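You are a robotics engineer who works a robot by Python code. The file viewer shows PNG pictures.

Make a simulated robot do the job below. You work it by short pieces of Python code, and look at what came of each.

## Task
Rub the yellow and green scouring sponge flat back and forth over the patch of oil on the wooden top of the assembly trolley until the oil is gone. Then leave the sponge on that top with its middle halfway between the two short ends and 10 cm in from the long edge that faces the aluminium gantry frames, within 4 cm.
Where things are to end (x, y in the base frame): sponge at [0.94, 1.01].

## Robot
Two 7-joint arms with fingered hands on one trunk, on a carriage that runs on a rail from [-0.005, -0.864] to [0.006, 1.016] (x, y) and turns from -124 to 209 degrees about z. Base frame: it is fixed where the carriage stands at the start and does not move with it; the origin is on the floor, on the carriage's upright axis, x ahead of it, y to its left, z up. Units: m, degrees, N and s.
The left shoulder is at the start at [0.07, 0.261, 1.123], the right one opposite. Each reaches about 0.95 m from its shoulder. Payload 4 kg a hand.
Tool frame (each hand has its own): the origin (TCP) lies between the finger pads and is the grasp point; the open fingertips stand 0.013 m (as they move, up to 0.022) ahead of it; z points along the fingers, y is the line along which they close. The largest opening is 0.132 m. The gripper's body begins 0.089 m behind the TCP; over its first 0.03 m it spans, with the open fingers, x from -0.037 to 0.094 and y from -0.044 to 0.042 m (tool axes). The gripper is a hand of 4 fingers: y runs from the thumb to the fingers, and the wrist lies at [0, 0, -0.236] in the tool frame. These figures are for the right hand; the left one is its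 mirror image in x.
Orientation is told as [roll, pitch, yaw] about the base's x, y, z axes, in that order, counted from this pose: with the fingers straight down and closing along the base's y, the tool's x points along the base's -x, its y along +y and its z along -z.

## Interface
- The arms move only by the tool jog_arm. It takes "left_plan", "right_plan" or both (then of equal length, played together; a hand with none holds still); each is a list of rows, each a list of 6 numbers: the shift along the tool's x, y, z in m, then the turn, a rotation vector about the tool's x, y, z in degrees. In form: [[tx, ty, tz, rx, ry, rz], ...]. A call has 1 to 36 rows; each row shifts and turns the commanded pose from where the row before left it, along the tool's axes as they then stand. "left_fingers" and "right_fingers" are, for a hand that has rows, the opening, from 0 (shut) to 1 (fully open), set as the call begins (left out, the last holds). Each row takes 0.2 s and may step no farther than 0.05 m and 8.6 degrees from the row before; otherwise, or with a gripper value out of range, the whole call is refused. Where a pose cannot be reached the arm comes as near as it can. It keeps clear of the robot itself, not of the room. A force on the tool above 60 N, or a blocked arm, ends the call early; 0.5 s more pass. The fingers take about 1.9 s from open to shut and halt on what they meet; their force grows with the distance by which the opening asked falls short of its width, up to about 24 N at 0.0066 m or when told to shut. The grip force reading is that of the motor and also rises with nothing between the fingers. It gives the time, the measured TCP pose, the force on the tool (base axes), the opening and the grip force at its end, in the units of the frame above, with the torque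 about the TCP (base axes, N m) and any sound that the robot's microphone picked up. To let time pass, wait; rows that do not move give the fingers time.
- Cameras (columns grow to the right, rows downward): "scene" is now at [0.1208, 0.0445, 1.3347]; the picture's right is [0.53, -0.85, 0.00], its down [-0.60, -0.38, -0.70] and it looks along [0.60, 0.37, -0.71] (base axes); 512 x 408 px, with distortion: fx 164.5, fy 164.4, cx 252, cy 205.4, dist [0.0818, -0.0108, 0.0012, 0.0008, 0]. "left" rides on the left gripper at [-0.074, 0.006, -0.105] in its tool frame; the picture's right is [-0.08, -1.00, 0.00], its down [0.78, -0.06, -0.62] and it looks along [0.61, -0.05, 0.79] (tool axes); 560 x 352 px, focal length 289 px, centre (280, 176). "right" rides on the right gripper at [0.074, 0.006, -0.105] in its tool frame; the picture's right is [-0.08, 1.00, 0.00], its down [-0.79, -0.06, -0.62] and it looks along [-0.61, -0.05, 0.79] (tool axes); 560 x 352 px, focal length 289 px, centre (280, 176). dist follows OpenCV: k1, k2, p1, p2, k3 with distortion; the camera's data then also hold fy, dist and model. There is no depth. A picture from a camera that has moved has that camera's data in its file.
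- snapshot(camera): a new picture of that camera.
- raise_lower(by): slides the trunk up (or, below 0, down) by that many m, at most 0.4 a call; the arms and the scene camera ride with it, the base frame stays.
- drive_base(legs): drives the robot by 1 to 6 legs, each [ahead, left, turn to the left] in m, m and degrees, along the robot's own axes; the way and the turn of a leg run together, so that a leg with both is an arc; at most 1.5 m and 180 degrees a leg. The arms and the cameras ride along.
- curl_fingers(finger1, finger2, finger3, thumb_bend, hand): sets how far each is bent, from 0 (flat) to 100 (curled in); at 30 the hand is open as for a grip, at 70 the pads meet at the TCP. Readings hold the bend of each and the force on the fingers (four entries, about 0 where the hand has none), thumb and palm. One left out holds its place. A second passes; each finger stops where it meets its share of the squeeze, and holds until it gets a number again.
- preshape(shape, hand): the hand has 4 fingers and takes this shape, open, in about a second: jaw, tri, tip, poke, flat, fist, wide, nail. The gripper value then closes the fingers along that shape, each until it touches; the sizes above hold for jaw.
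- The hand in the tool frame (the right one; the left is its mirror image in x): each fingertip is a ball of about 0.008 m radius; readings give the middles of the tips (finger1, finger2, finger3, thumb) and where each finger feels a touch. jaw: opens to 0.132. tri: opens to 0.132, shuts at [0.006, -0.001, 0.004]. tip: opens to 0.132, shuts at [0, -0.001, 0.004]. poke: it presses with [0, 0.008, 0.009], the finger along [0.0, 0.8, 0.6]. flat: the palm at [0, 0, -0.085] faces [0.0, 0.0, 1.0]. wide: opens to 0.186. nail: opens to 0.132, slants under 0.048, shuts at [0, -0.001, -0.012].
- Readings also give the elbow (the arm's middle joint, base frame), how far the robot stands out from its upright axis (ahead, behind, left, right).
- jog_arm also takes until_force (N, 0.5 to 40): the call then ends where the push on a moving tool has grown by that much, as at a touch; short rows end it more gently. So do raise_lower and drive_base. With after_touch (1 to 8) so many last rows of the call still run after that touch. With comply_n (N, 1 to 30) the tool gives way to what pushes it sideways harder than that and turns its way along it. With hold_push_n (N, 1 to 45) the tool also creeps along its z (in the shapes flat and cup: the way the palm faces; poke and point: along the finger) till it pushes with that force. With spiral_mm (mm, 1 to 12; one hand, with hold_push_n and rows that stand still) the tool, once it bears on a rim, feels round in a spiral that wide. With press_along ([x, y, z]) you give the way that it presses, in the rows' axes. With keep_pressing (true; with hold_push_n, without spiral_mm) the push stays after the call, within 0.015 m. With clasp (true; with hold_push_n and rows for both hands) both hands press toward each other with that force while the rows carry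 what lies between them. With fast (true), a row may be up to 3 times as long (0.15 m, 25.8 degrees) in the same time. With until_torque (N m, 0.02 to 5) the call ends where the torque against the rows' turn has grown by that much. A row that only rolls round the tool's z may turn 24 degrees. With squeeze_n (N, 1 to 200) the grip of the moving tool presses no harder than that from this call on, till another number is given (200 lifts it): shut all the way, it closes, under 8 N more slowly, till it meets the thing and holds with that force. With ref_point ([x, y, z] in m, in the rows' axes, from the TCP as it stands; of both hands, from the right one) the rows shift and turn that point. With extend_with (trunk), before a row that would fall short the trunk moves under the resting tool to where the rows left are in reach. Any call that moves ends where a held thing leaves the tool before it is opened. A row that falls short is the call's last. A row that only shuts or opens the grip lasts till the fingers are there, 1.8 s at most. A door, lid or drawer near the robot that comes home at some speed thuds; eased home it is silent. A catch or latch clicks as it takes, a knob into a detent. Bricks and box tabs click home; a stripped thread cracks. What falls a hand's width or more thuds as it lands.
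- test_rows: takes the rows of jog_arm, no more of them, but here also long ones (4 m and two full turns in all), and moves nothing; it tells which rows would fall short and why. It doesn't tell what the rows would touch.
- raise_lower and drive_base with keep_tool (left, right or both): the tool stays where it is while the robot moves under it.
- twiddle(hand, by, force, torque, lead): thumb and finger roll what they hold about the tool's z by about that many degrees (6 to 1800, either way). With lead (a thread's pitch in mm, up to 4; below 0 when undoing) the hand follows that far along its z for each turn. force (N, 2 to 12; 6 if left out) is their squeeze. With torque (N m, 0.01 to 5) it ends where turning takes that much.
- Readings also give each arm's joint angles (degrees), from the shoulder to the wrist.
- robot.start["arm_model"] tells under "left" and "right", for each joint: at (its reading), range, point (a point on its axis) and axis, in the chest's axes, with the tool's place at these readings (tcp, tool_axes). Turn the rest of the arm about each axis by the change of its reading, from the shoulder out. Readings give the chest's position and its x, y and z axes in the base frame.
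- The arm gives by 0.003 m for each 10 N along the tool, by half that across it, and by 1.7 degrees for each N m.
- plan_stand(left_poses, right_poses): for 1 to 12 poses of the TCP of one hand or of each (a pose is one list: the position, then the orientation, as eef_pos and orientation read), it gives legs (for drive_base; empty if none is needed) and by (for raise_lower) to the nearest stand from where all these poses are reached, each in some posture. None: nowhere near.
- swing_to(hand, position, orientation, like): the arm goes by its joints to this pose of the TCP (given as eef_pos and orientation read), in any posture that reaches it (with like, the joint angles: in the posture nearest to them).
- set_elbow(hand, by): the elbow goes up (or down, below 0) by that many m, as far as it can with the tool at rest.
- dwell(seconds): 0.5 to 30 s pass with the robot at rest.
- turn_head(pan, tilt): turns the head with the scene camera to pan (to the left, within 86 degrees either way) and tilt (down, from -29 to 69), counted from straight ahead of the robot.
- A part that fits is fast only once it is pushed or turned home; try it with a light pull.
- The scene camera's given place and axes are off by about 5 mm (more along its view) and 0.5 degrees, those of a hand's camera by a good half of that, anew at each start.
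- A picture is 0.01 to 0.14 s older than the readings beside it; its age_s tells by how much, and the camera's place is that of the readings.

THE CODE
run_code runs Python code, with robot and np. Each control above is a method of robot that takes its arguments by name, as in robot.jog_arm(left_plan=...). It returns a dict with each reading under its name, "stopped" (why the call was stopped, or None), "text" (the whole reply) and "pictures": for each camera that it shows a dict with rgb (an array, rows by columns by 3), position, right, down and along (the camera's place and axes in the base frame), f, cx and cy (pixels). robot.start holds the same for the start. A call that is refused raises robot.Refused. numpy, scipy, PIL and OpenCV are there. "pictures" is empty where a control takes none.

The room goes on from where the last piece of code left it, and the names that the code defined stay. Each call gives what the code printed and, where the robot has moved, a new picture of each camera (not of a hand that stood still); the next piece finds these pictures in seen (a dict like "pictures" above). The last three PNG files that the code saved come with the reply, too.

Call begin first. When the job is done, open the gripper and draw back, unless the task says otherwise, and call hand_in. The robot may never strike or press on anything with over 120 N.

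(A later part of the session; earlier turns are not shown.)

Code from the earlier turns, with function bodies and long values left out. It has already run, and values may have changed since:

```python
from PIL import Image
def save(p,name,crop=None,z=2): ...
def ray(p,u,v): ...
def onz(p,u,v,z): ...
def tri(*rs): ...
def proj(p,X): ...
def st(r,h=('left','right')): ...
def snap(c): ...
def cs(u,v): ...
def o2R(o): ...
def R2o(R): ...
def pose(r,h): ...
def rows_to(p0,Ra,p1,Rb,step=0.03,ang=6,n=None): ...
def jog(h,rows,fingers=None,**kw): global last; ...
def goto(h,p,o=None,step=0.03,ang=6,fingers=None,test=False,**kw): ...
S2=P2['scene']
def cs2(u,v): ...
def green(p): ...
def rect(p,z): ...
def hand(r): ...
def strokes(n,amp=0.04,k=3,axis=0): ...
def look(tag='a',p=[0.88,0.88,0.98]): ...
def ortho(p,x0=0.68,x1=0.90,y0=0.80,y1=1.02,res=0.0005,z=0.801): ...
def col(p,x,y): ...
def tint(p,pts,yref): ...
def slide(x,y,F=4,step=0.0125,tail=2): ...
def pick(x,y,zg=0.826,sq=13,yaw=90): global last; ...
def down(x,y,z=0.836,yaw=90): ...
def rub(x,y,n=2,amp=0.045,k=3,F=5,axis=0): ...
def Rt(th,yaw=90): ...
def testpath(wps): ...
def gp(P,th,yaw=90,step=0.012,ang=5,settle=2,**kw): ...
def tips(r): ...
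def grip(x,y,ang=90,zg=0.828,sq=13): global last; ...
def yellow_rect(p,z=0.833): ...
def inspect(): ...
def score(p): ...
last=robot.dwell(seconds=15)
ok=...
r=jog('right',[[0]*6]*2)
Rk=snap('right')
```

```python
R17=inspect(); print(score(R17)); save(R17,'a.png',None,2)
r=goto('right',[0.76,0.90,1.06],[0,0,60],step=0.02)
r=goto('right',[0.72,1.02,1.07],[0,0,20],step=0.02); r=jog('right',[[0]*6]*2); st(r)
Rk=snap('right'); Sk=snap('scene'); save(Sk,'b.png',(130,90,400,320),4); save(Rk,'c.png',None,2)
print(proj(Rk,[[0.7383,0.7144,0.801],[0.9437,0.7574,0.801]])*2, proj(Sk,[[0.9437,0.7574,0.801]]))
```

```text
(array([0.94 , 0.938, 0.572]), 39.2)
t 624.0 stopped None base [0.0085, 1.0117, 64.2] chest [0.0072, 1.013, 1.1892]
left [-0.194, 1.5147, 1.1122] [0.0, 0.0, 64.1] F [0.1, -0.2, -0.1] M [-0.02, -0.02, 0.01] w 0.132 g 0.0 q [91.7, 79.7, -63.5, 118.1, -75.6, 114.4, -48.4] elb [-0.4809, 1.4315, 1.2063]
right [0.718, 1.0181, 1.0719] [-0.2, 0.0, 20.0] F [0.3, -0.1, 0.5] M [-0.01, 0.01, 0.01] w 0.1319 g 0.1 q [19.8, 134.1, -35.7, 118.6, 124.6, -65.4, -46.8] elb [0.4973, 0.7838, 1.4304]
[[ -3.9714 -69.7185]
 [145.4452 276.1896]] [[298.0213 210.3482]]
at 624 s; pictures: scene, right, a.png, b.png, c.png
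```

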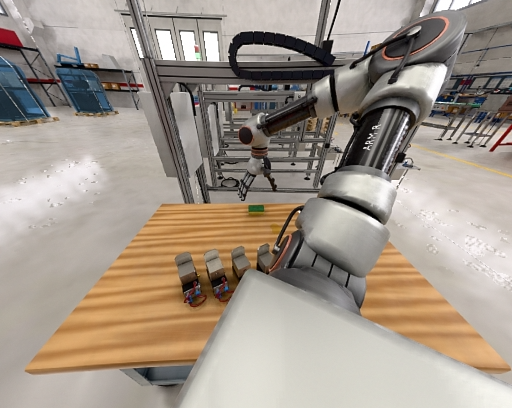

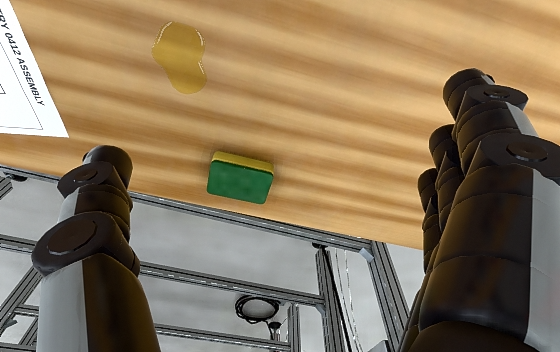

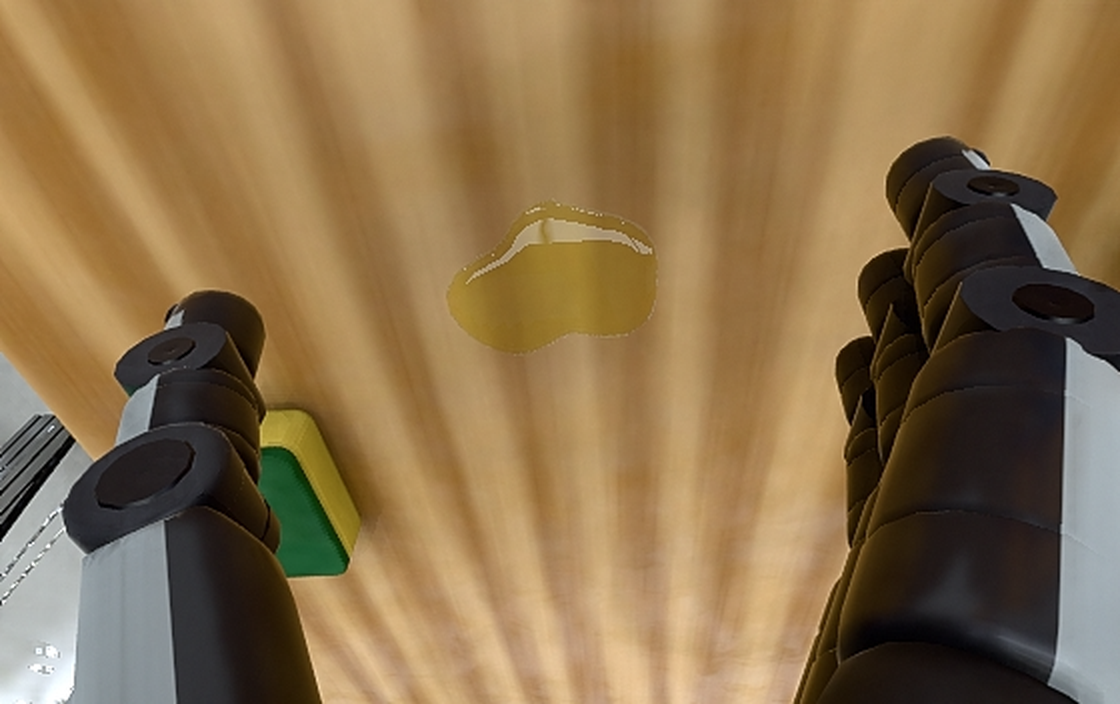

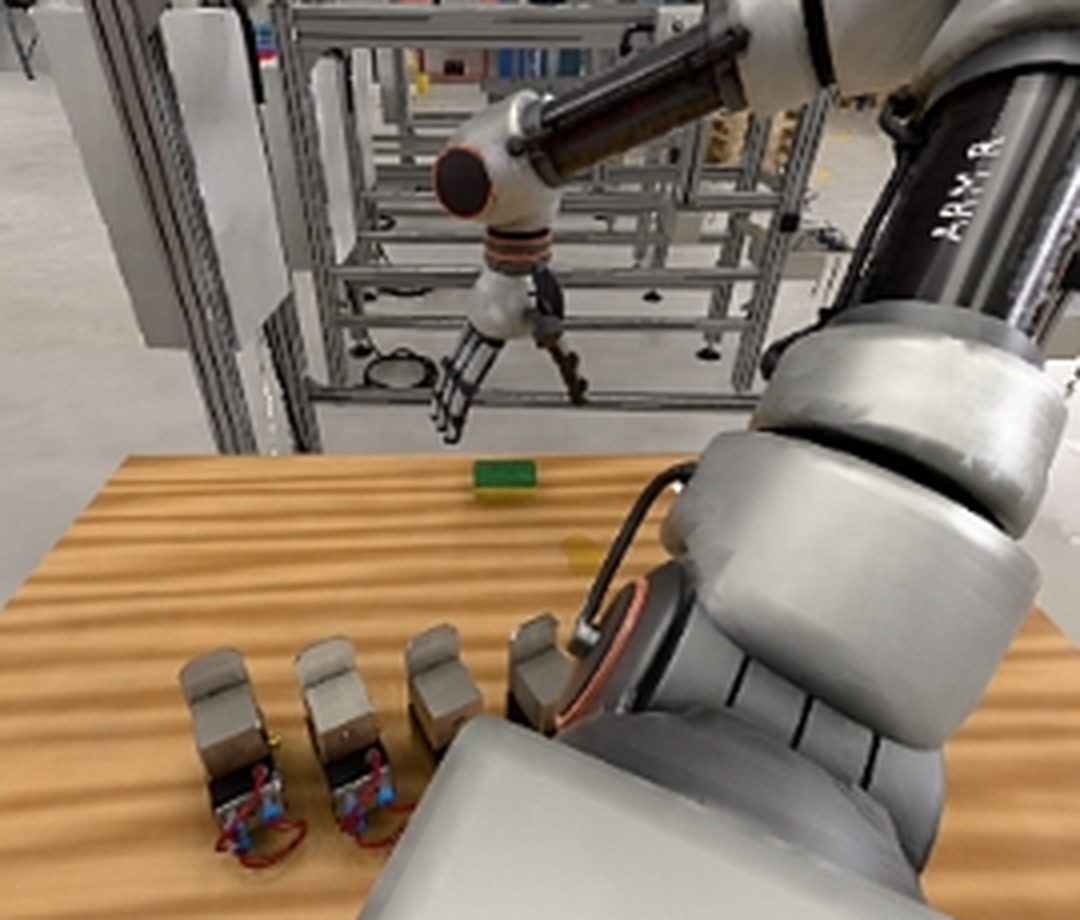

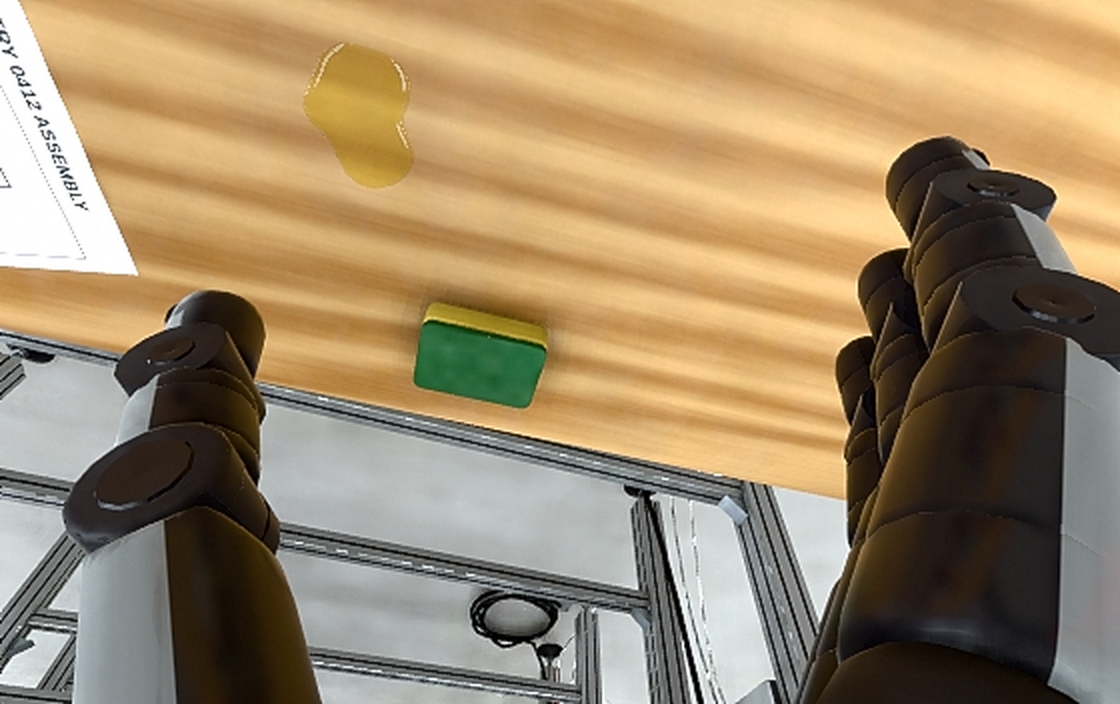

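```python
last=robot.drive_base(legs=[[0,0,-64.2]]); last=robot.drive_base(legs=[[0,-0.11,0]]); st(last)
last=robot.turn_head(pan=5,tilt=42)
Sk=snap('scene')
a=ortho(S2,0.3,1.08,0.36,1.45,res=0.0015); b=ortho(Sk,0.3,1.08,0.36,1.45,res=0.0015)
Image.fromarray(np.vstack([a,b])).save('a.png')
```

```text
t 628.8 stopped None base [0.0055, 0.9012, 0.6] chest [0.0064, 0.9039, 1.1891]
left [0.3676, 1.3051, 1.1119] [0.0, -0.1, 0.5] F [-0.1, -0.3, 0.3] M [-0.06, -0.02, -0.03] w 0.132 g 0.0 q [91.7, 79.7, -63.5, 118.1, -75.6, 114.4, -48.4] elb [0.1644, 1.5267, 1.2043]
right [0.3272, 0.2673, 1.0717] [-0.1, -0.1, -43.5] F [-0.2, -0.1, -0.5] M [-0.03, 0.04, 0.02] w 0.1319 g 0.1 q [19.9, 134.1, -35.8, 118.6, 124.5, -65.4, -46.8] elb [0.0198, 0.3593, 1.4288]
at 631 s; pictures: scene, right, left, a.png
```

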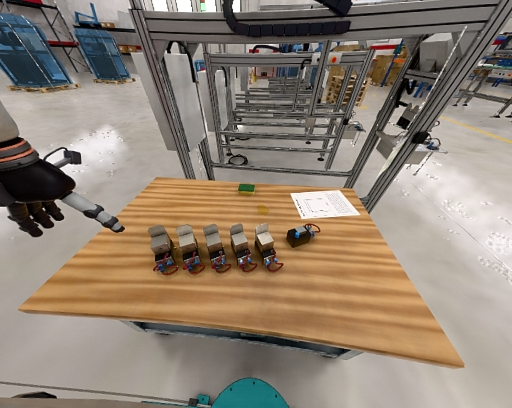

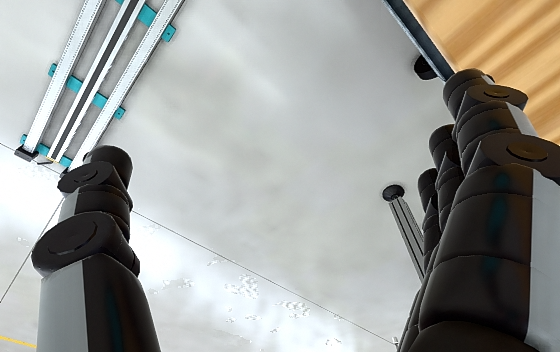

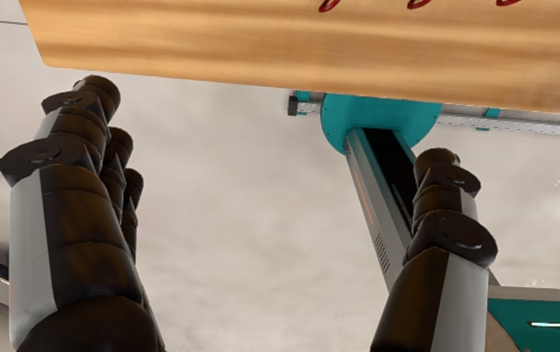

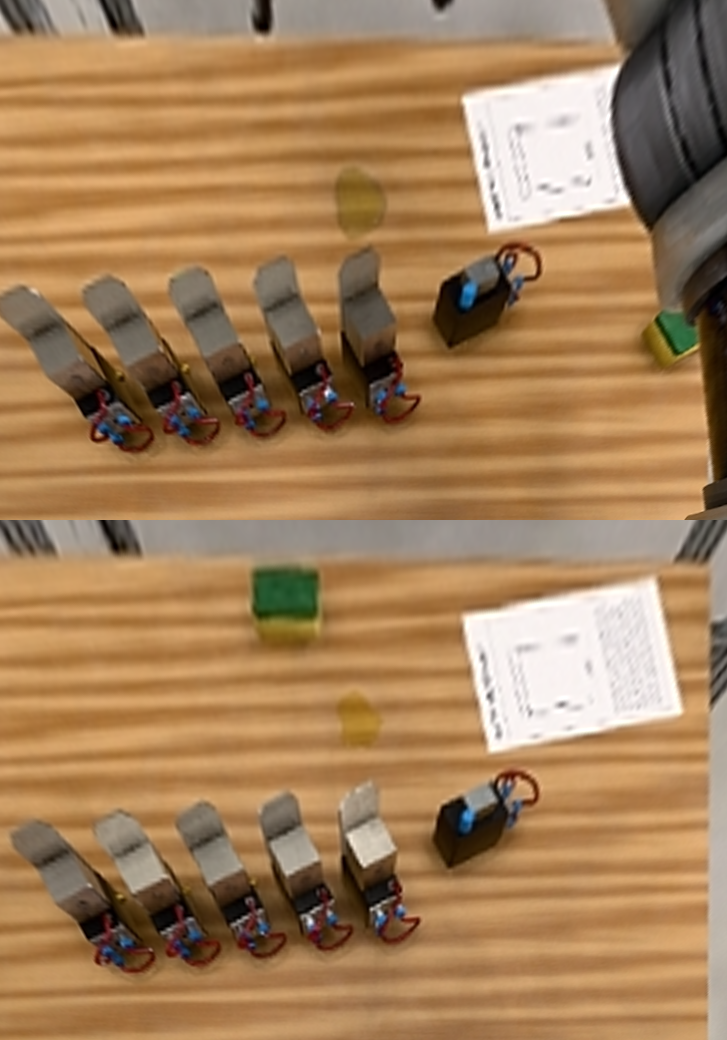

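Request:
hand_in()

```text
Handed in.
```

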